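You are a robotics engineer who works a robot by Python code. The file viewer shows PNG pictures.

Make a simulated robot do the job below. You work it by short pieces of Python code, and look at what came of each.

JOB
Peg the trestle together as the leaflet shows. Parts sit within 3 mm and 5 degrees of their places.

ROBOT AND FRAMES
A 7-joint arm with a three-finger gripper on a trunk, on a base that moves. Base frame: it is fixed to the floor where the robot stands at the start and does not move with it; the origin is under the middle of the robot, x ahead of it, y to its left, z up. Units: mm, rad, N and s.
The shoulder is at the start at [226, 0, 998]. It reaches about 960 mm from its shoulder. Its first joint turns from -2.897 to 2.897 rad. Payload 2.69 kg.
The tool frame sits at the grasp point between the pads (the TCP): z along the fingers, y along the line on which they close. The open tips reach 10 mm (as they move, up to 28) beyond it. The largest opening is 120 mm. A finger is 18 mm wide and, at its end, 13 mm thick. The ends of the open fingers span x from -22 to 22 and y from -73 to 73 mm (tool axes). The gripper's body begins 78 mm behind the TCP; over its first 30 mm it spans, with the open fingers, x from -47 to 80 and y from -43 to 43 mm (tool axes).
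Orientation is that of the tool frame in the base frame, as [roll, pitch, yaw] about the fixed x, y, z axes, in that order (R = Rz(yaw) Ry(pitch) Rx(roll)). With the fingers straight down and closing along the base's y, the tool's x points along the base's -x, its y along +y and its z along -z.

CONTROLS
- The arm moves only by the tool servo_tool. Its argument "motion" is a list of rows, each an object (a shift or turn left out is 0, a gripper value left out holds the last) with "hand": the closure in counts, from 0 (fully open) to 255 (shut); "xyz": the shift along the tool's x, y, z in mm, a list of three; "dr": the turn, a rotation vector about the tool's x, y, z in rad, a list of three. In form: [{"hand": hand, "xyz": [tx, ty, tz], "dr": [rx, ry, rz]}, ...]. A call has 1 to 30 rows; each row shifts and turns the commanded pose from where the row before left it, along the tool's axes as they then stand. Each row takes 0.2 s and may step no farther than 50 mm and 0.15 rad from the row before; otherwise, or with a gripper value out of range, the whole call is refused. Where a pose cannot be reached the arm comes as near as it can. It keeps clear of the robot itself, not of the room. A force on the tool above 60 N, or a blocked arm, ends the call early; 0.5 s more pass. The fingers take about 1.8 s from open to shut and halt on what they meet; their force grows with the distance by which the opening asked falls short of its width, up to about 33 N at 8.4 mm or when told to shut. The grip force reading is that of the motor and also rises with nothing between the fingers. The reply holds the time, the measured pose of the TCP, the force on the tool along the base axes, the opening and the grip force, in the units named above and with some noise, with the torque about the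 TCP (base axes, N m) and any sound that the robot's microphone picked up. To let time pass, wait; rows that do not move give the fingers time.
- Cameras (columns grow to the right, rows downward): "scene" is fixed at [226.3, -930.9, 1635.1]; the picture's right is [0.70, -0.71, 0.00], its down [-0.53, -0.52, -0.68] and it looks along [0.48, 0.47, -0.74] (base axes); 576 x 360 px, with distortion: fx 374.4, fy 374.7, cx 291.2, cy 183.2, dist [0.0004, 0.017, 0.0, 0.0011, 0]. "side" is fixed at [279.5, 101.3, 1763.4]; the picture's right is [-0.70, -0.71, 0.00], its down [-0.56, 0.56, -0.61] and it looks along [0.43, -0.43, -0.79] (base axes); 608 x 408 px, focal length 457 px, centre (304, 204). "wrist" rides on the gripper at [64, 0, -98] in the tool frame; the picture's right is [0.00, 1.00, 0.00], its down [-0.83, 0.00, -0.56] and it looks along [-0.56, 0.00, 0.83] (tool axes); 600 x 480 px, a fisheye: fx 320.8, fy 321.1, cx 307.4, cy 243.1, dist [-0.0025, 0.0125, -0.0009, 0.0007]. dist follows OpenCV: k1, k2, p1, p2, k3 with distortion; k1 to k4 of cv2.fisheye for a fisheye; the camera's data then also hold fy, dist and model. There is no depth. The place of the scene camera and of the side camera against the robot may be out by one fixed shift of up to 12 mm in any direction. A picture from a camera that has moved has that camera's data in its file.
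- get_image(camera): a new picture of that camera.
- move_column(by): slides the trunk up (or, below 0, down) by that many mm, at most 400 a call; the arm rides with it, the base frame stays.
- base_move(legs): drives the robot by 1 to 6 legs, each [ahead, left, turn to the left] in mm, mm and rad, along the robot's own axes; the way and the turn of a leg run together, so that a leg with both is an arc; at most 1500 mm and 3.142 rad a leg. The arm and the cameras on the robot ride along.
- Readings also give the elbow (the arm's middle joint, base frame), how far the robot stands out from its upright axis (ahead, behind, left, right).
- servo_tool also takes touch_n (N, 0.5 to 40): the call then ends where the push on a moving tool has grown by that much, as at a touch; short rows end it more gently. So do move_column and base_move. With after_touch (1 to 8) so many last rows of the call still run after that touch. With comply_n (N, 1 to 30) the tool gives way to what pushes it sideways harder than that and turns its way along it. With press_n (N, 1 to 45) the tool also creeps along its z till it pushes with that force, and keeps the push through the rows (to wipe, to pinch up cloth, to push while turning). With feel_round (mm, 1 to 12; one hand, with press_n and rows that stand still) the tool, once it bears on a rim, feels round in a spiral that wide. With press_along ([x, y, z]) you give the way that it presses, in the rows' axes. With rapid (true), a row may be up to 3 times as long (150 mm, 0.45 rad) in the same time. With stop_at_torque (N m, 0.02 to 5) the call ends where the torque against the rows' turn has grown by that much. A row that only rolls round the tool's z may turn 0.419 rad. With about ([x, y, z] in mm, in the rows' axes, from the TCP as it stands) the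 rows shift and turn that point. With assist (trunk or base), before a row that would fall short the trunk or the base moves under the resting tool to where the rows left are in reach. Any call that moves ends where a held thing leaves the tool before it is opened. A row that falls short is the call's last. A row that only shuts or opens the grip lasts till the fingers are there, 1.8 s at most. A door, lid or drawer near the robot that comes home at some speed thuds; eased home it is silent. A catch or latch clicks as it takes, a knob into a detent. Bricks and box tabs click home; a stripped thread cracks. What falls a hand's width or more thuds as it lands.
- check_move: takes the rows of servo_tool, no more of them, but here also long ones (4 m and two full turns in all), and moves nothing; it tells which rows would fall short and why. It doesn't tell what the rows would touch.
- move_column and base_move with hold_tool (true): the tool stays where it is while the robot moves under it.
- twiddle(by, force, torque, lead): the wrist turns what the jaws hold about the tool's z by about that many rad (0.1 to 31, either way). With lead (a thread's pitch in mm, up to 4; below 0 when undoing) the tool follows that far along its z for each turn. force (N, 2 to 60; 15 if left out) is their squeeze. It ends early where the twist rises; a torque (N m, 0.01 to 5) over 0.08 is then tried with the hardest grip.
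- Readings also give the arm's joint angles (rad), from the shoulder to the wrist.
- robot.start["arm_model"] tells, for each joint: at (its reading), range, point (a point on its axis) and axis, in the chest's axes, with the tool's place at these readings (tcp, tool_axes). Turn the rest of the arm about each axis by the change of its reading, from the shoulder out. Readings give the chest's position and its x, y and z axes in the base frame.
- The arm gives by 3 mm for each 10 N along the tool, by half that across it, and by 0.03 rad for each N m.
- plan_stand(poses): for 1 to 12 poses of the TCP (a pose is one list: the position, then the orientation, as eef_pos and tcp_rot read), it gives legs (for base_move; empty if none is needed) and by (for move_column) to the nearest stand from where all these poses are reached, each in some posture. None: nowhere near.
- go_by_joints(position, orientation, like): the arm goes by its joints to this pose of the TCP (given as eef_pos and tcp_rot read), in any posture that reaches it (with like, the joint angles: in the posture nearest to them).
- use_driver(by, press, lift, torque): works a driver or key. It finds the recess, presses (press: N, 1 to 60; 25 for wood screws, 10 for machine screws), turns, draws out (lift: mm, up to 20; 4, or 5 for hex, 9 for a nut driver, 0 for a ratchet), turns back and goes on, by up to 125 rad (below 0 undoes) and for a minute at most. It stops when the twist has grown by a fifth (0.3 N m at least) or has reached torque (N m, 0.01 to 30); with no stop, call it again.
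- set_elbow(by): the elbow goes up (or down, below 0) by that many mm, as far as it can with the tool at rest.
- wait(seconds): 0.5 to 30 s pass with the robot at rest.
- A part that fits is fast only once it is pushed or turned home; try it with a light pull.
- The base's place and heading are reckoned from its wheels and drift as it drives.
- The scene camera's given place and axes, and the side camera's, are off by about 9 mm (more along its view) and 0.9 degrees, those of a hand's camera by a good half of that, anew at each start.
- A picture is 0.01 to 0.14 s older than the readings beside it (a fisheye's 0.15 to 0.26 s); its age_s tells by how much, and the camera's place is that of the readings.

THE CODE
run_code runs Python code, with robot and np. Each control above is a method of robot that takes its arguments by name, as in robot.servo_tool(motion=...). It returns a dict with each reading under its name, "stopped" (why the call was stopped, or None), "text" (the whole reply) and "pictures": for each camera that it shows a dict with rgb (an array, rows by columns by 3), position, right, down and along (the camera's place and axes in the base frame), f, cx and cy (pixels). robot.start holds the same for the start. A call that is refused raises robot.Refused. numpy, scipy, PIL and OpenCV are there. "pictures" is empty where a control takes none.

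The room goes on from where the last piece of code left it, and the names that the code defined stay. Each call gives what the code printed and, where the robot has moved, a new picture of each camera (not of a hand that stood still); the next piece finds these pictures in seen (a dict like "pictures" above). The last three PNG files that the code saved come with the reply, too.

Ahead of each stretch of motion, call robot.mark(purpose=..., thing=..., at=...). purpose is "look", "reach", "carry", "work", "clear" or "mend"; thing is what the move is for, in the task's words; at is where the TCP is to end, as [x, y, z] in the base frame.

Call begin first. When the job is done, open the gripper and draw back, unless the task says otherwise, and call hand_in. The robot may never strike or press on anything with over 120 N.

Request:
begin()

```text
The code runs in /workdir/runs/start0.
time_s: 0.0
eef_pos: [497.3, -16.9, 1028.4]
tcp_rot: [3.141, 0.0, 3.141]
contact_force: [-0.2, 0.8, -0.4]
ft_torque: [0.03, 0.0, -0.02]
grip_width: 119.8
grip_force: 0.0
joint angles: [-1.23, 1.946, 0.871, 2.229, 0.826, 1.824, 1.904]
elbow: [362.0, 297.2, 1149.2]
trunk travel left (down, up): [-575.0, 38.0]
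robot x, y, heading: [-2.1, -0.2, 0.0]
stands out: [544.0, 306.0, 363.0, 306.0]
chest position: [126.5, 0.3, 997.6]
chest axes: [[1.0, 0.0, 0.0], [0.0, 1.0, 0.0], [0.0, 0.0, 1.0]]
at 0 s; pictures: scene, wrist, side
```

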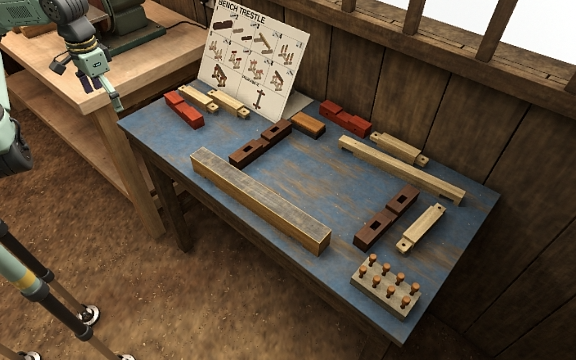

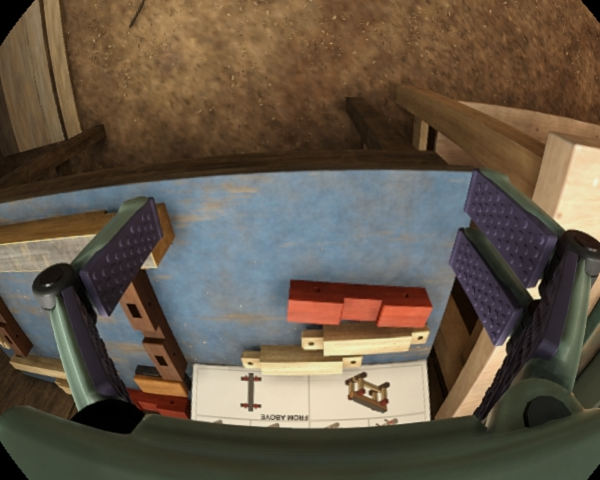

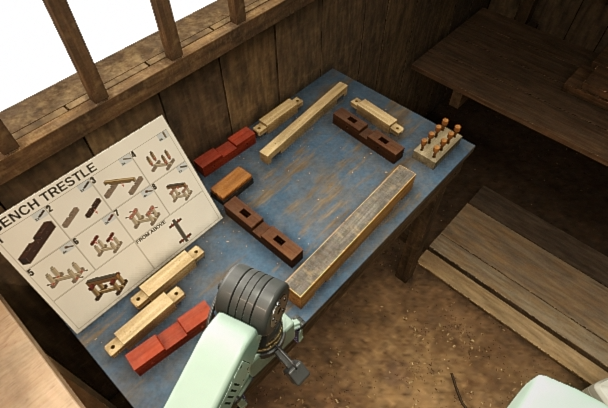

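```python
from PIL import Image
import cv2, json
print(robot.start.keys())
for k,v in robot.start.items():
    if k not in('pictures',): print(k, v)
P=robot.start['pictures']
for k,p in P.items():
    print(k,{a:b for a,b in p.items() if a!='rgb'}, p['rgb'].shape)
def up(img,box,s,name):
    x0,y0,x1,y1=box
    im=Image.fromarray(np.asarray(img)[y0:y1,x0:x1]).resize((int((x1-x0)*s),int((y1-y0)*s)),Image.LANCZOS)
    im.save(name)
up(P['side']['rgb'],(0,100,240,340),5,'a.png')
up(P['scene']['rgb'],(185,0,325,130),8,'b.png')
up(P['wrist']['rgb'],(150,260,460,440),4,'c.png')
```

```text
dict_keys(['stopped', 'text', 'time_s', 'eef_pos', 'tcp_rot', 'contact_force', 'ft_torque', 'grip_width', 'grip_force', 'joint angles', 'elbow', 'trunk travel left (down, up)', 'robot x, y, heading', 'stands out', 'chest position', 'chest axes', 'pictures', 'arm_model'])
stopped None
text time_s: 0.0
eef_pos: [497.3, -16.9, 1028.4]
tcp_rot: [3.141, 0.0, 3.141]
contact_force: [-0.2, 0.8, -0.4]
ft_torque: [0.03, 0.0, -0.02]
grip_width: 119.8
grip_force: 0.0
joint angles: [-1.23, 1.946, 0.871, 2.229, 0.826, 1.824, 1.904]
elbow: [362.0, 297.2, 1149.2]
trunk travel left (down, up): [-575.0, 38.0]
robot x, y, heading: [-2.1, -0.2, 0.0]
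stands out: [544.0, 306.0, 363.0, 306.0]
chest position: [126.5, 0.3, 997.6]
chest axes: [[1.0, 0.0, 0.0], [0.0, 1.0, 0.0], [0.0, 0.0, 1.0]]
time_s 0.0
eef_pos [497.3, -16.9, 1028.4]
tcp_rot [3.141, 0.0, 3.141]
contact_force [-0.2, 0.8, -0.4]
ft_torque [0.03, 0.0, -0.02]
grip_width 119.8
grip_force 0.0
joint angles [-1.23, 1.946, 0.871, 2.229, 0.826, 1.824, 1.904]
elbow [362.0, 297.2, 1149.2]
trunk travel left (down, up) [-575.0, 38.0]
robot x, y, heading [-2.1, -0.2, 0.0]
stands out [544.0, 306.0, 363.0, 306.0]
chest position [126.5, 0.3, 997.6]
chest axes [[1.0, 0.0, 0.0], [0.0, 1.0, 0.0], [0.0, 0.0, 1.0]]
arm_model {'at': [-1.23028, 1.94622, 0.87022, 2.22913, 0.82519, 1.82352, 1.90485], 'range': [[-2.86234, 2.86234], [-1.15192, 2.16421], [-2.56563, 2.56563], [0.03491, 2.56563], [-2.86234, 2.86234], [-2.00713, 2.00713], [-3.00197, 3.00197]], 'point': [[100.0, 0.0, 100.0], [100.0, 0.0, 0.0], [133.6, 94.7, 39.6], [234.5, 298.8, 153.2], [293.6, 207.6, 205.1], [371.3, -16.3, 266.3], [371.3, -16.3, 196.3]], 'axis': [[0.0, 0.0, -1.0], [0.9426, -0.334, 0.0], [0.3108, 0.8769, 0.3667], [0.7012, 0.0489, -0.7113], [0.3174, -0.9147, 0.25], [0.9447, 0.3278, 0.0001], [0.0001, 0.0001, -1.0]], 'slides': [False, False, False, False, False, False, False], 'tcp': [371.3, -16.3, 30.9], 'tool_axes': [[-1.0, 0.0001, -0.0001], [0.0001, 1.0, 0.0001], [0.0001, 0.0001, -1.0]]}
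scene {'position': array([ 226.3, -930.9, 1635.1]), 'right': array([ 0.7001, -0.714 ,  0.    ]), 'down': array([-0.5258, -0.5155, -0.6767]), 'along': array([ 0.4832,  0.4737, -0.7363]), 'f': 374.4, 'cx': 291.2, 'cy': 183.2, 'fy': 374.7, 'dist': array([0.0004, 0.017 , 0.    , 0.0011, 0.    ]), 'model': 'radial', 'age_s': 0.082} (360, 576, 3)
wrist {'position': array([ 431.9,  -16. , 1126.9]), 'right': array([-3.2e-03,  1.0e+00,  2.0e-04]), 'down': array([0.8316, 0.0025, 0.5555]), 'along': array([ 0.5555,  0.0019, -0.8315]), 'f': 320.8, 'cx': 307.4, 'cy': 243.1, 'fy': 321.1, 'dist': array([-0.0025,  0.0125, -0.0009,  0.0007]), 'model': 'fisheye', 'age_s': 0.202} (480, 600, 3)
side {'position': array([ 279.5,  101.3, 1763.4]), 'right': array([-0.705 , -0.7092,  0.    ]), 'down': array([-0.5624,  0.5591, -0.6092]), 'along': array([ 0.432 , -0.4295, -0.793 ]), 'f': 457.4, 'cx': 304.0, 'cy': 204.0, 'age_s': 0.1} (408, 608, 3)
at 0 s; pictures: a.png, b.png, c.png
```

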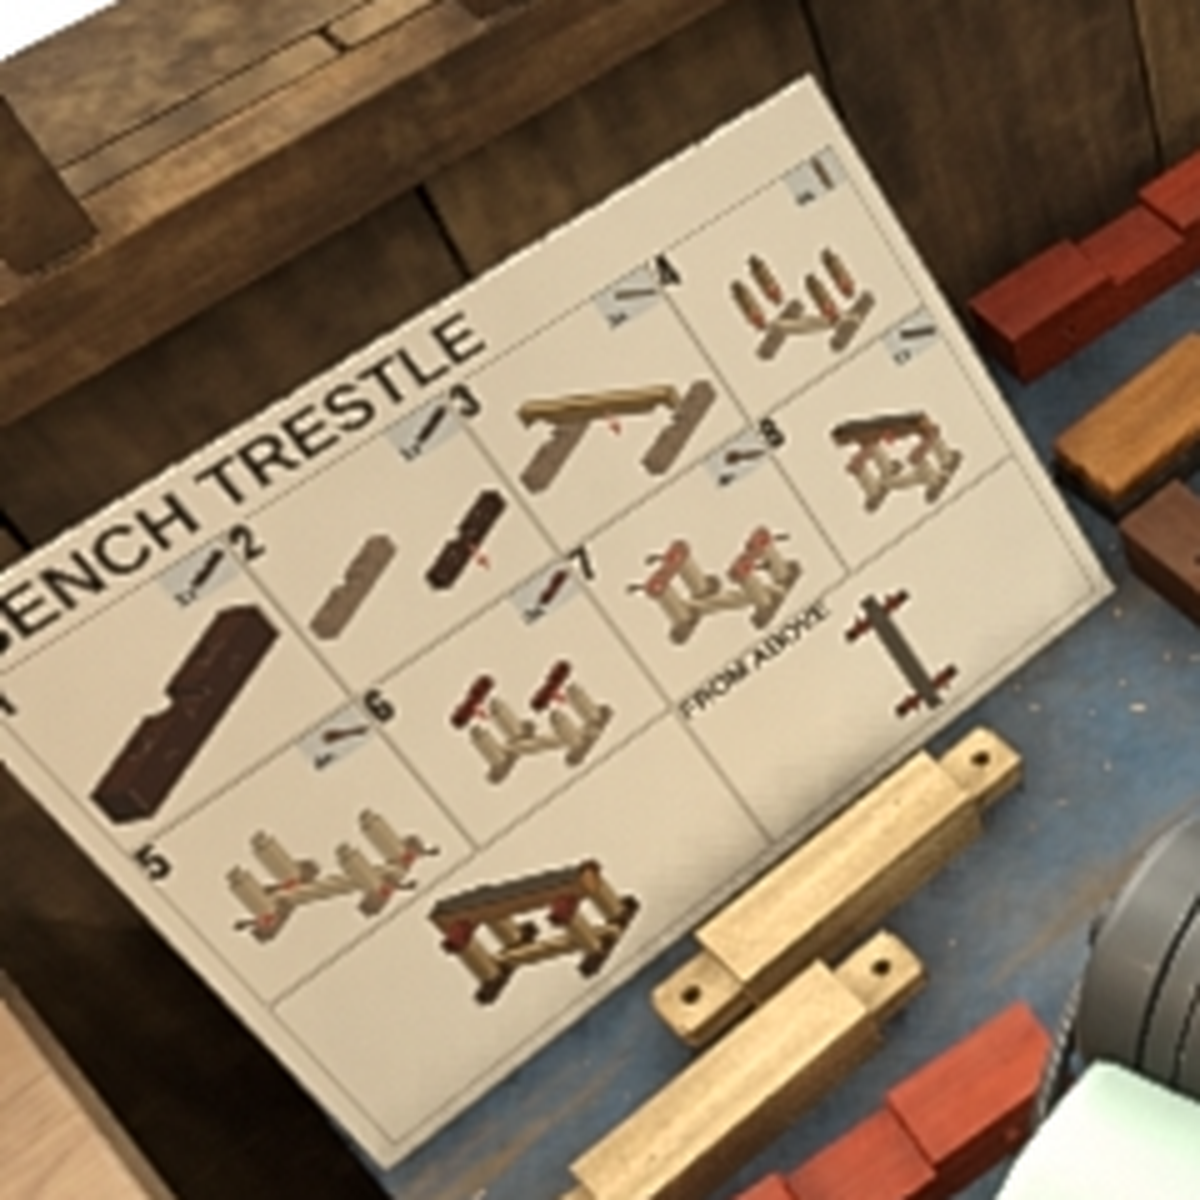

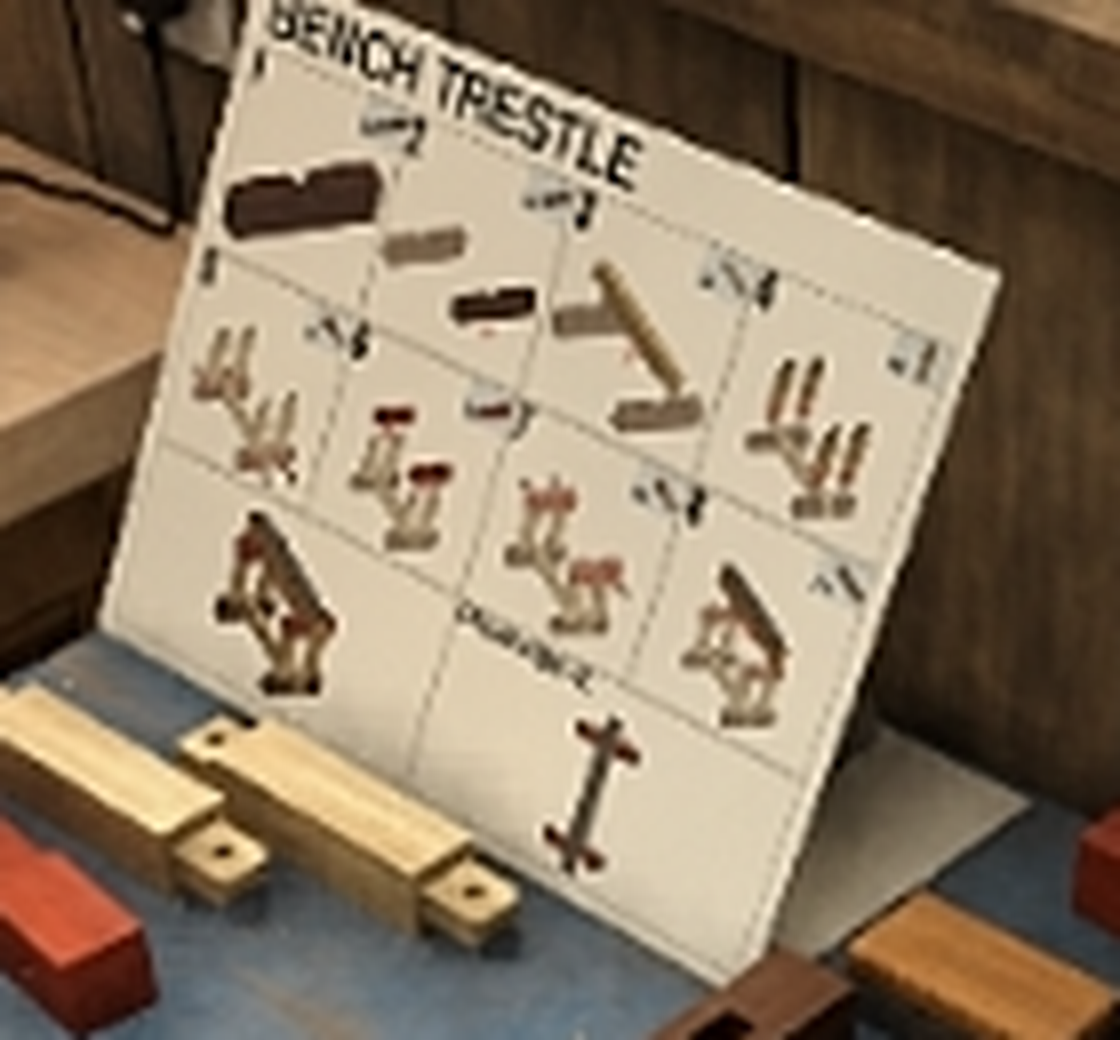

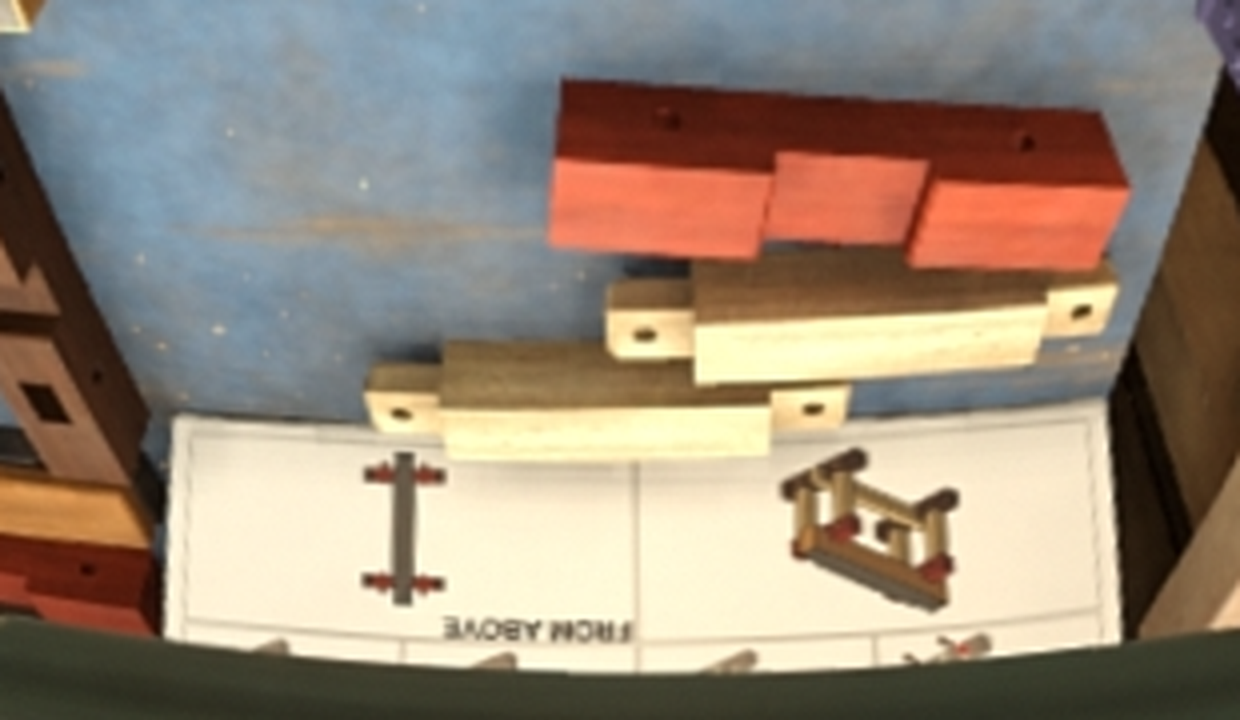

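```python
def grab(cam,n=8):
    ims=[]
    for i in range(n):
        r=robot.get_image(camera=cam)
        p=r['pictures'][cam]
        ims.append(p['rgb'].astype(np.float32))
    p=dict(p); p['rgb']=np.clip(np.mean(ims,0),0,255).round().astype(np.uint8)
    return p
S0=grab('scene',12); D0=grab('side',12); W0=grab('wrist',12)
print(robot.get_image(camera='side')['text'])
up(S0['rgb'],(110,60,510,350),4,'a.png')
up(D0['rgb'],(70,60,490,408),3.6,'b.png')
up(W0['rgb'],(0,0,600,480),2.4,'c.png')
```

```text
taken
at 0 s; pictures: a.png, b.png, c.png
```

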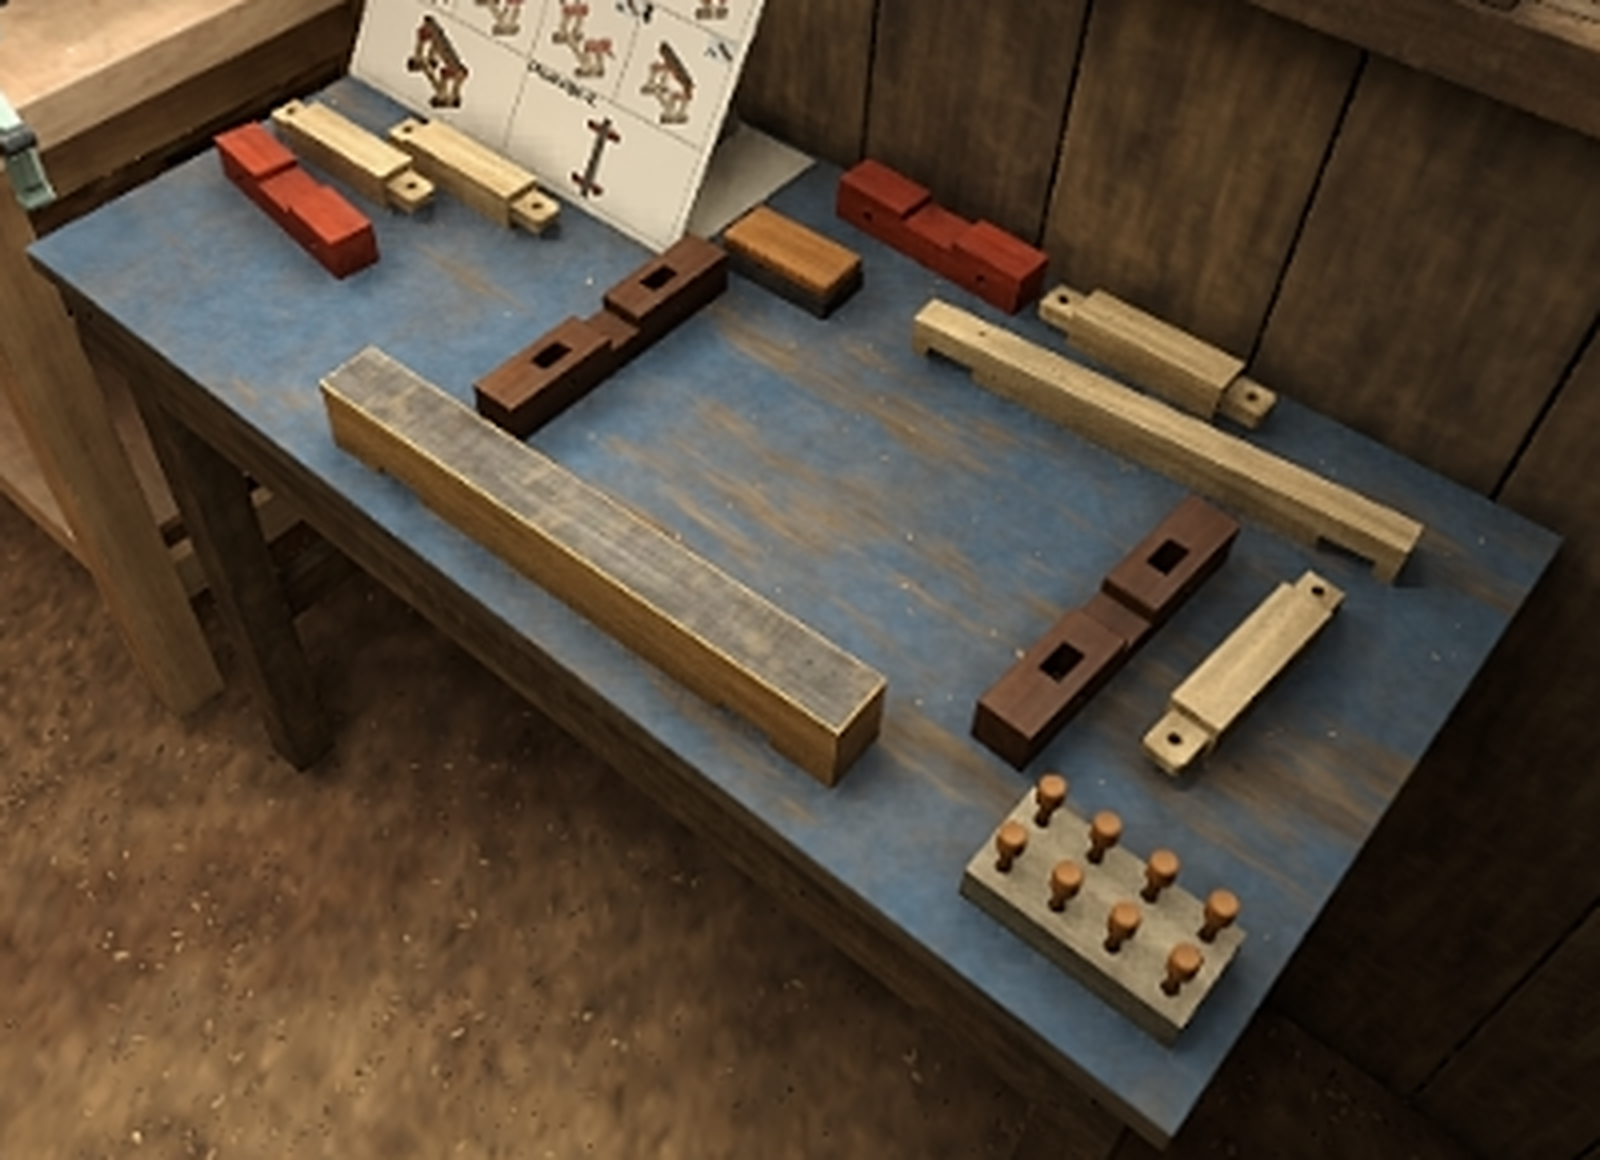

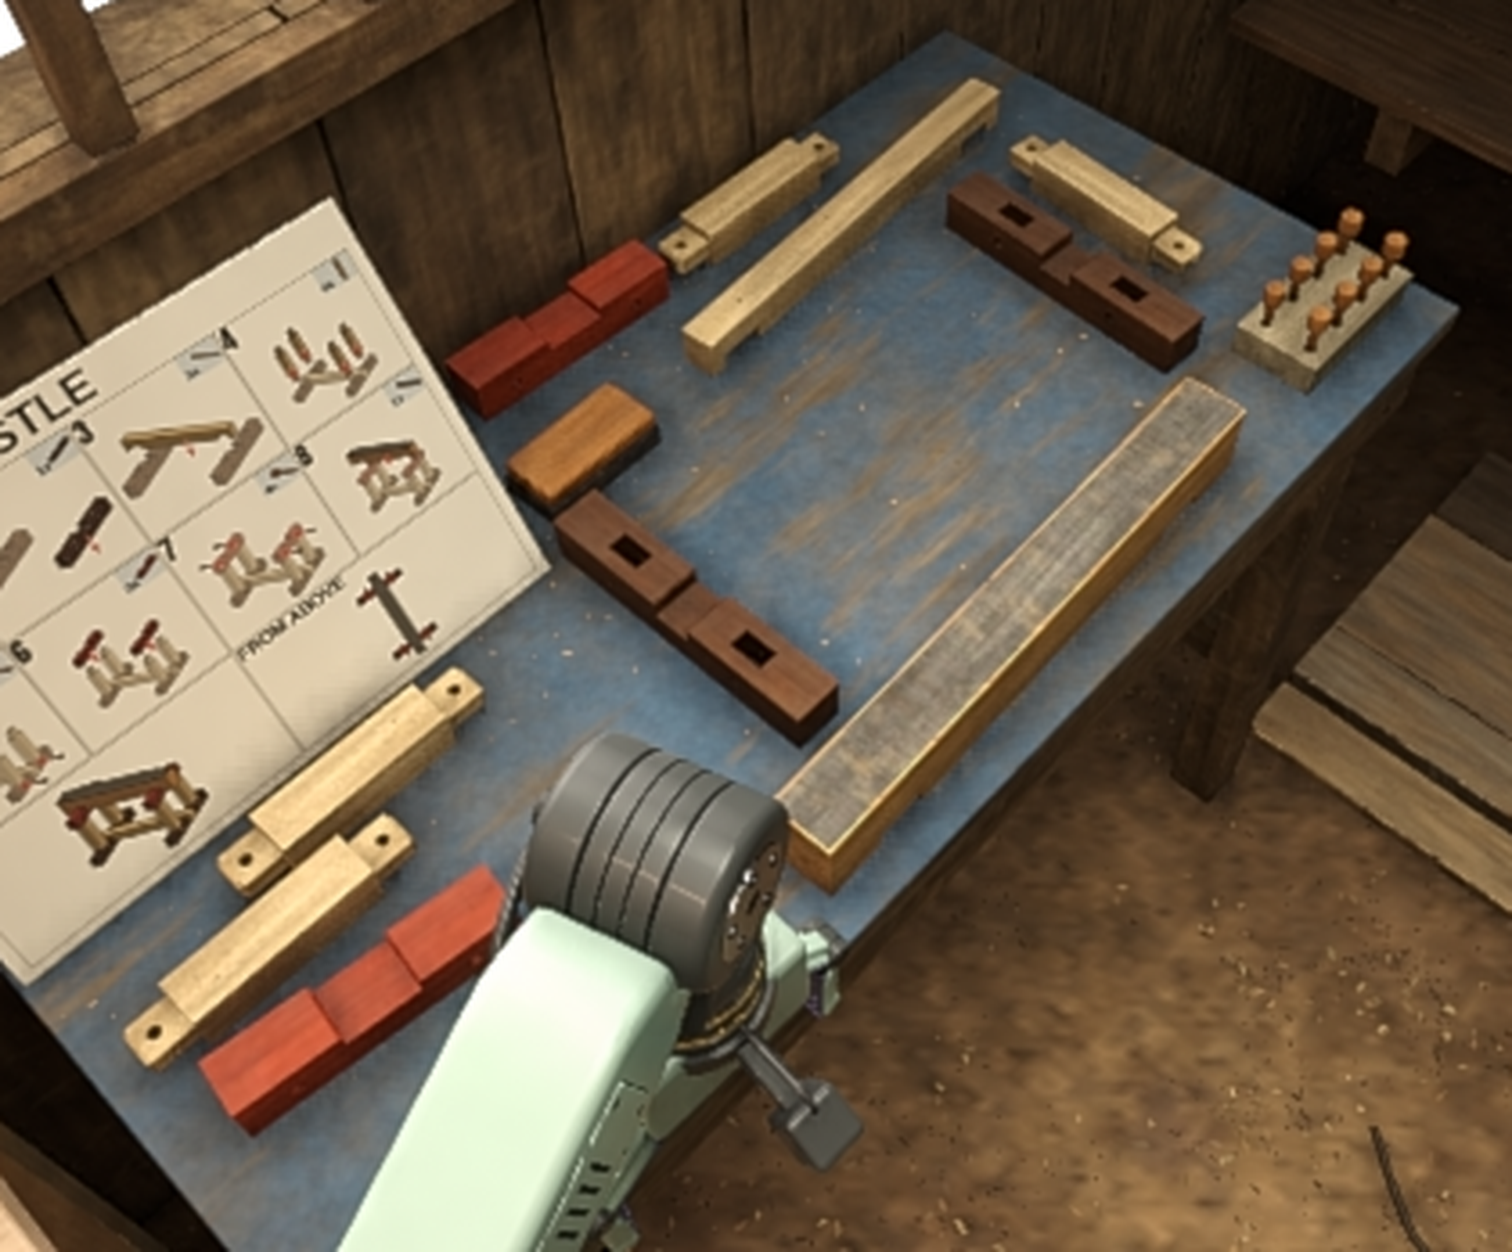

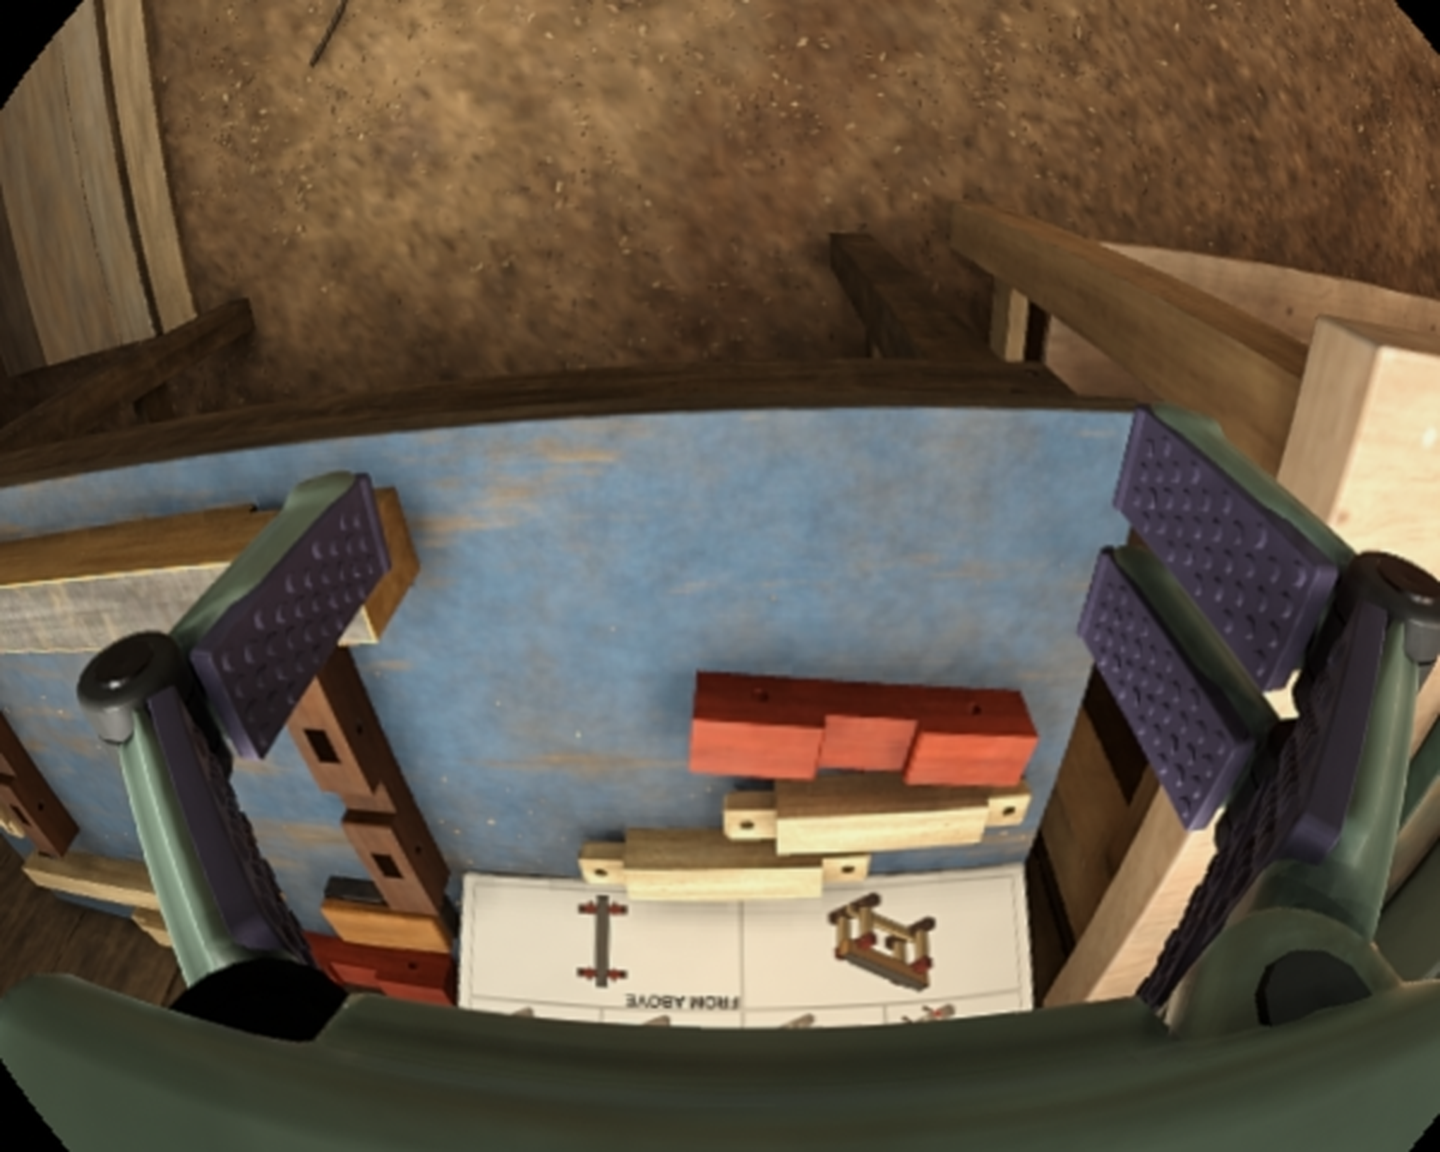

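```python
from scipy.spatial.transform import Rotation as Rot
from scipy.optimize import least_squares
def camR(p): 
    R=np.array([p['right'],p['down'],p['along']]).T
    U,_,Vt=np.linalg.svd(R); return U@Vt
def proj(p,X):
    X=np.atleast_2d(np.asarray(X,float))
    c=(X-p['position'])@camR(p)
    fx=p['f'];fy=p.get('fy',fx)
    m=p.get('model')
    if m=='fisheye':
        r=np.hypot(c[:,0],c[:,1]); th=np.arctan2(r,c[:,2]); k=p['dist']
        td=th*(1+k[0]*th**2+k[1]*th**4+k[2]*th**6+k[3]*th**8)
        s=td/np.maximum(r,1e-9); x=c[:,0]*s;y=c[:,1]*s
    else:
        x=c[:,0]/c[:,2];y=c[:,1]/c[:,2]
        if m=='radial':
            k1,k2,p1,p2,k3=p['dist'];r2=x*x+y*y;d=1+k1*r2+k2*r2**2+k3*r2**3
            x,y=x*d+2*p1*x*y+p2*(r2+2*x*x),y*d+p1*(r2+2*y*y)+2*p2*x*y
    return np.stack([fx*x+p['cx'],fy*y+p['cy']],1)
def ray(p,uv):
    uv=np.atleast_2d(np.asarray(uv,float))
    fx=p['f'];fy=p.get('fy',fx)
    x=(uv[:,0]-p['cx'])/fx;y=(uv[:,1]-p['cy'])/fy
    m=p.get('model')
    if m=='fisheye':
        td=np.hypot(x,y);th=td.copy();k=p['dist']
        for i in range(20): th=td/(1+k[0]*th**2+k[1]*th**4+k[2]*th**6+k[3]*th**8)
        s=np.sin(th)/np.maximum(td,1e-9); c=np.stack([x*s,y*s,np.cos(th)],1)
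    else:
        if m=='radial':
            k1,k2,p1,p2,k3=p['dist'];x0,y0=x.copy(),y.copy()
            for i in range(20):
                r2=x*x+y*y;d=1+k1*r2+k2*r2**2+k3*r2**3
                x,y=(x0-2*p1*x*y-p2*(r2+2*x*x))/d,(y0-p1*(r2+2*y*y)-2*p2*x*y)/d
        c=np.stack([x,y,np.ones_like(x)],1);c/=np.linalg.norm(c,axis=1)[:,None]
    return c@camR(p).T
def onz(p,uv,z):
    d=ray(p,uv);t=(z-p['position'][2])/d[:,2]
    return p['position']+d*t[:,None]
def tri(obs):
    A=np.zeros((3,3));b=np.zeros(3)
    for p,uv in obs:
        d=ray(p,uv)[0];M=np.eye(3)-np.outer(d,d);A+=M;b+=M@p['position']
    X=np.linalg.solve(A,b)
    return X,[np.round(proj(p,X)[0]-uv,1) for p,uv in obs]
np.set_printoptions(precision=2,suppress=True,linewidth=160)
# continuous pixel coords (pixel corner origin)
s=lambda u,v:np.array([110+u/4,60+v/4]); d=lambda u,v:np.array([70+u/3.6,60+v/3.6]); w=lambda u,v:np.array([u/2.4,v/2.4])
C={'leg1 hole R':(s(411,186),d(383,840),w(747,825)),
'leg1 hole L':(s(291,111),d(153,1032),w(1008,811)),
'leg2 hole R':(s(537,207),d(455,690),w(600,872)),
'leg2 hole L':(s(408,129),d(244,860),w(848,870)),
'leg3 hole L':(s(1063,300),d(682,245),None),
'leg3 hole R':(s(1252,397),d(819,147),None),
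'leg4 far':(s(1318,591),d(1032,148),None),
'leg4 near':(s(1174,739),d(1180,246),None),
'footL near':(s(551,353),d(752,650),w(321,746)),
'footL far':(s(657,277),d(630,551),w(384,866)),
'footR near':(s(1061,662),d(1129,288),None),
'footR far':(s(1169,556),d(1016,213),None),
'table nearR':(s(1171,1137),d(1459,307),None),
'table farR':(s(1562,540),d(946,30),None),
'table nearL':(s(27,249),None,w(1135,410)),
'beam nearR':(s(838,733),d(1245,411),None),
'beam farR':(s(886,682),d(1187,377),None),
'beam nearL':(s(320,384),d(830,855),None),
'peg1':(s(1051,785),d(1274,288),None),
'peg8':(s(1186,955),d(1396,238),None),
'leaf botR':(s(664,256),d(549,570),w(465,872)),
'leaf botL':(s(349,76),d(29,983),w(1024,865)),
}
for k,v in C.items():
    obs=[(p,uv) for p,uv in zip((S0,D0,W0),v) if uv is not None]
    print(k,*tri(obs))
```

```text
leg1 hole R [782.58 -12.08 869.51] [array([-0.2,  3.4]), array([-1.1,  3.7]), array([-1.8, 11.3])]
leg1 hole L [771.18 140.83 876.33] [array([0.5, 3.7]), array([0.8, 2.8]), array([ 3. , 11.7])]
leg2 hole R [ 842.37 -104.63  862.89] [array([-0.3,  3.7]), array([-2.1,  3.5]), array([-2.8,  9.9])]
leg2 hole L [829.52  52.   870.59] [array([-0.,  4.]), array([-0.7,  3. ]), array([ 0.2, 11.2])]
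leg3 hole L [1052.66 -486.43  870.95] [array([-1.1,  1.4]), array([-0.8, -1.7])]
leg3 hole R [1064.03 -648.27  867.05] [array([-1.2,  1.4]), array([-0.7, -1.6])]
leg4 far [ 938.62 -775.08  863.6 ] [array([-0.9,  1. ]), array([-0.5, -1.1])]
leg4 near [ 778.28 -770.68  860.4 ] [array([-0.6,  0.6]), array([-0.4, -0.7])]
footL near [ 728.05 -254.61  870.46] [array([-0.3,  3.3]), array([-2.6,  3.7]), array([-4.7,  9.2])]
footL far [ 842.68 -250.87  871.59] [array([-0.2,  3.9]), array([-2.2,  3.3]), array([-2.9,  9.1])]
footR near [ 768.2  -692.    874.72] [array([-0.4,  0.4]), array([-0.2, -0.4])]
footR far [ 884.91 -692.85  877.28] [array([-0.7,  0.8]), array([-0.4, -0.9])]
table nearR [ 592.21 -899.21  830.36] [array([ 0.3, -0.3]), array([0.2, 0.2])]
table farR [1121.11 -867.81  839.15] [array([-0.9,  1. ]), array([-0.4, -1. ])]
table nearL [513.58 122.58 894.37] [array([ 0.2, -0.1]), array([ 0.1, -0.7])]
beam nearR [ 621.45 -635.66  895.38] [array([-0.1,  0.1]), array([-0.1, -0.1])]
beam farR [ 669.4  -632.16  895.4 ] [array([ 0., -0.]), array([0., 0.])]
beam nearL [ 578.21 -186.82  909.48] [array([ 0.3, -0.3]), array([0.4, 0.5])]
peg1 [ 677.97 -746.1   898.9 ] [array([-0.1,  0.1]), array([-0.1, -0.1])]
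peg8 [ 644.49 -856.41  898.43] [array([-0.,  0.]), array([-0., -0.])]
leaf botR [ 886.67 -211.51  843.13] [array([-0.3,  4.3]), array([-2.2,  3.6]), array([-2.8, 10. ])]
leaf botL [857.31 178.83 856.21] [array([0.5, 3.7]), array([-0.1,  3.4]), array([ 1.5, 10.1])]
at 0 s; pictures: none, as the robot has not moved
```

```python
def adj(p,x):
    q=dict(p); R=Rot.from_rotvec(x[3:6]).as_matrix()@camR(p)
    q['position']=p['position']+x[:3]; q['right'],q['down'],q['along']=R.T; return q
names=list(C)
grp={}
for k in names:
    g=None
    if k.startswith('leg'): g='leg'
    if k.startswith('foot'): g='foot'
    if k.startswith('table') or k.startswith('leaf'): g='table'
    if k.startswith('beam'): g='beam'
    if k.startswith('peg'): g='peg'
    grp[k]=g
G=['leg','foot','table','beam','peg']
X0=np.array([tri([(p,uv) for p,uv in zip((S0,D0,W0),C[k]) if uv is not None])[0] for k in names])
def unpack(x):
    cams=[adj(p,x[6*i:6*i+6]) for i,p in enumerate((S0,D0,W0))]
    zs=dict(zip(G,x[18:23])); XY=x[23:].reshape(-1,2)
    return cams,zs,np.array([[*XY[i],zs[grp[k]]] for i,k in enumerate(names)])
def res(x):
    cams,zs,X=unpack(x); r=[]
    for i,k in enumerate(names):
        wgt=0.4 if k.startswith('leaf') or k=='table nearL' else 1
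        for p,uv in zip(cams,C[k]):
            if uv is not None: r+=list((proj(p,X[i])[0]-uv)/0.4*wgt)
    r+=list(x[0:3]/8)+list(x[3:6]/0.01)+list(x[6:9]/8)+list(x[9:12]/0.01)+list(x[12:15]/3)+list(x[15:18]/0.006)
    return np.array(r)
x0=np.r_[np.zeros(18),[865,872,835,895,898],X0[:,:2].ravel()]
sol=least_squares(res,x0,loss='soft_l1')
cams,zs,X=unpack(sol.x)
print(sol.x[:18].reshape(3,6)*[1,1,1,57.3,57.3,57.3],zs)
for i,k in enumerate(names):
    print(k,X[i],[np.round(proj(p,X[i])[0]-uv,1) for p,uv in zip(cams,C[k]) if uv is not None])
```

```text
[[  2.38   0.83 -19.78  -0.89   0.27  -0.64]
 [ -5.02  10.94   6.8    0.25   0.11  -0.19]
 [  0.28  -1.09   0.32  -0.34   0.17   0.2 ]] {'leg': np.float64(829.542316103426), 'foot': np.float64(843.668383978619), 'table': np.float64(805.8109673443124), 'beam': np.float64(865.0221287755801), 'peg': np.float64(872.6110106783105)}
leg1 hole R [806.66 -10.92 829.54] [array([ 0. , -0.1]), array([-0.2,  0.1]), array([-0.2, -0.1])]
leg1 hole L [800.27 154.43 829.54] [array([ 0.1, -0. ]), array([ 0.1, -0. ]), array([0.1, 0. ])]
leg2 hole R [ 862.98 -108.92  829.54] [array([-0.2, -0.3]), array([-0.2,  0.1]), array([-0.3,  0.1])]
leg2 hole L [856.62  57.19 829.54] [array([-0., -0.]), array([ 0.1, -0.1]), array([0.1, 0. ])]
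leg3 hole L [1075.14 -499.72  829.54] [array([-0. ,  0.1]), array([-0.1, -0.1])]
leg3 hole R [1082.88 -665.18  829.54] [array([-0.1,  0.1]), array([-0.1, -0.2])]
leg4 far [ 950.87 -793.28  829.54] [array([0. , 0.3]), array([-0.2,  0. ])]
leg4 near [ 784.86 -787.27  829.54] [array([-0.1,  0.2]), array([-0.2, -0.1])]
footL near [ 739.4  -265.24  843.67] [array([-0.5,  0.1]), array([-0. , -0.2]), array([-0. ,  0.1])]
footL far [ 858.27 -261.17  843.67] [array([0.2, 0.1]), array([0.3, 0. ]), array([ 0.3, -0. ])]
footR near [ 775.14 -707.45  843.67] [array([ 0.1, -0.1]), array([0.1, 0.1])]
footR far [ 896.08 -709.24  843.67] [array([0.1, 0. ]), array([-0. ,  0.1])]
table nearR [ 591.51 -914.65  805.81] [array([-0. , -0.2]), array([ 0.3, -0.1])]
table farR [1136.42 -888.69  805.81] [array([ 0. , -0.4]), array([ 0.3, -0. ])]
table nearL [543.73 172.49 805.81] [array([1. , 0.7]), array([ 0.3, -0.1])]
beam nearR [ 625.49 -649.56  865.02] [array([-0.1,  0.3]), array([-0.2, -0.1])]
beam farR [ 674.43 -646.24  865.02] [array([ 0.1, -0.2]), array([0.2, 0.2])]
beam nearL [ 589.33 -189.98  865.02] [array([-0.1, -0. ]), array([-0. , -0.1])]
peg1 [ 680.73 -761.01  872.61] [array([-0. , -0.3]), array([ 0.3, -0.1])]
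peg8 [ 645.83 -871.78  872.61] [array([0.1, 0.1]), array([-0.2,  0.3])]
leaf botR [ 910.16 -222.42  805.81] [array([1.7, 1.6]), array([-0.2,  0.5]), array([ 0.3, -0.1])]
leaf botL [893.26 195.14 805.81] [array([ 0.8, -0.2]), array([-0.8,  0.8]), array([-1.4, -0.9])]
at 0 s; pictures: none, as the robot has not moved
```

```python
xS=sol.x[0:6].copy();xD=sol.x[6:12].copy()
cS,cD,cW=cams
from PIL import ImageDraw
def sample(p,Pts,shape):
    uv=proj(p,Pts)-0.5
    return cv2.remap(p['rgb'],uv[:,0].reshape(shape).astype(np.float32),uv[:,1].reshape(shape).astype(np.float32),cv2.INTER_CUBIC)
def ortho(p,z,xr,yr,s,name=None,grid=50,gain=1.0):
    # picture: up=+x, left=+y
    xs=np.arange(xr[1],xr[0],-1/s)-0.5/s;ys=np.arange(yr[1],yr[0],-1/s)-0.5/s
    Xg,Yg=np.meshgrid(xs,ys,indexing='ij')
    im=sample(p,np.stack([Xg.ravel(),Yg.ravel(),np.full(Xg.size,z)],1),Xg.shape)
    if gain!=1: im=(255*(im/255.)**(1/gain)).astype(np.uint8)
    I=Image.fromarray(im);dr=ImageDraw.Draw(I,'RGBA')
    if grid:
        for x in np.arange(np.ceil(xr[0]/grid)*grid,xr[1],grid):
            v=(xr[1]-x)*s;dr.line([0,v,I.width,v],fill=(255,255,255,60));dr.text((2,v),str(int(x)),fill=(255,255,0))
        for y in np.arange(np.ceil(yr[0]/grid)*grid,yr[1],grid):
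            u=(yr[1]-y)*s;dr.line([u,0,u,I.height],fill=(255,255,255,60));dr.text((u,2),str(int(y)),fill=(255,255,0))
    if name:I.save(name)
    return I
ortho(cS,842,(500,1200),(-950,230),1.4,'a.png',gain=1.3);ortho(cD,842,(500,1200),(-950,230),1.4,'b.png',gain=1.3)
# leaflet flatten
src=np.float32([[1113/5,100+590/5],[388/5,100+1168/5],[808/5,100+73/5]])
BR=onz(cD,src[0],806)[0];BL=onz(cD,src[1],806)[0]
TR,e=tri([(cD,src[2]),(cS,np.array([185+1000/8,272/8]))]);print(BR,BL,TR,e)
U=BR-BL;V=BR-TR;sc=4
nu=int(np.linalg.norm(U)*sc);nv=int(np.linalg.norm(V)*sc)
vv,uu=np.meshgrid(np.arange(nv)/nv,np.arange(nu)/nu,indexing='ij')
Pts=(TR-U)+uu.reshape(-1,1)*U+vv.reshape(-1,1)*V
Image.fromarray(sample(cD,Pts,uu.shape)).save('c.png')
```

```text
[ 911.61 -224.56  806.  ] [893.15 194.27 806.  ] [1060.99 -216.64 1069.15] [array([-0., -0.]), array([-0.,  0.])]
at 0 s; pictures: a.png, b.png, c.png
```

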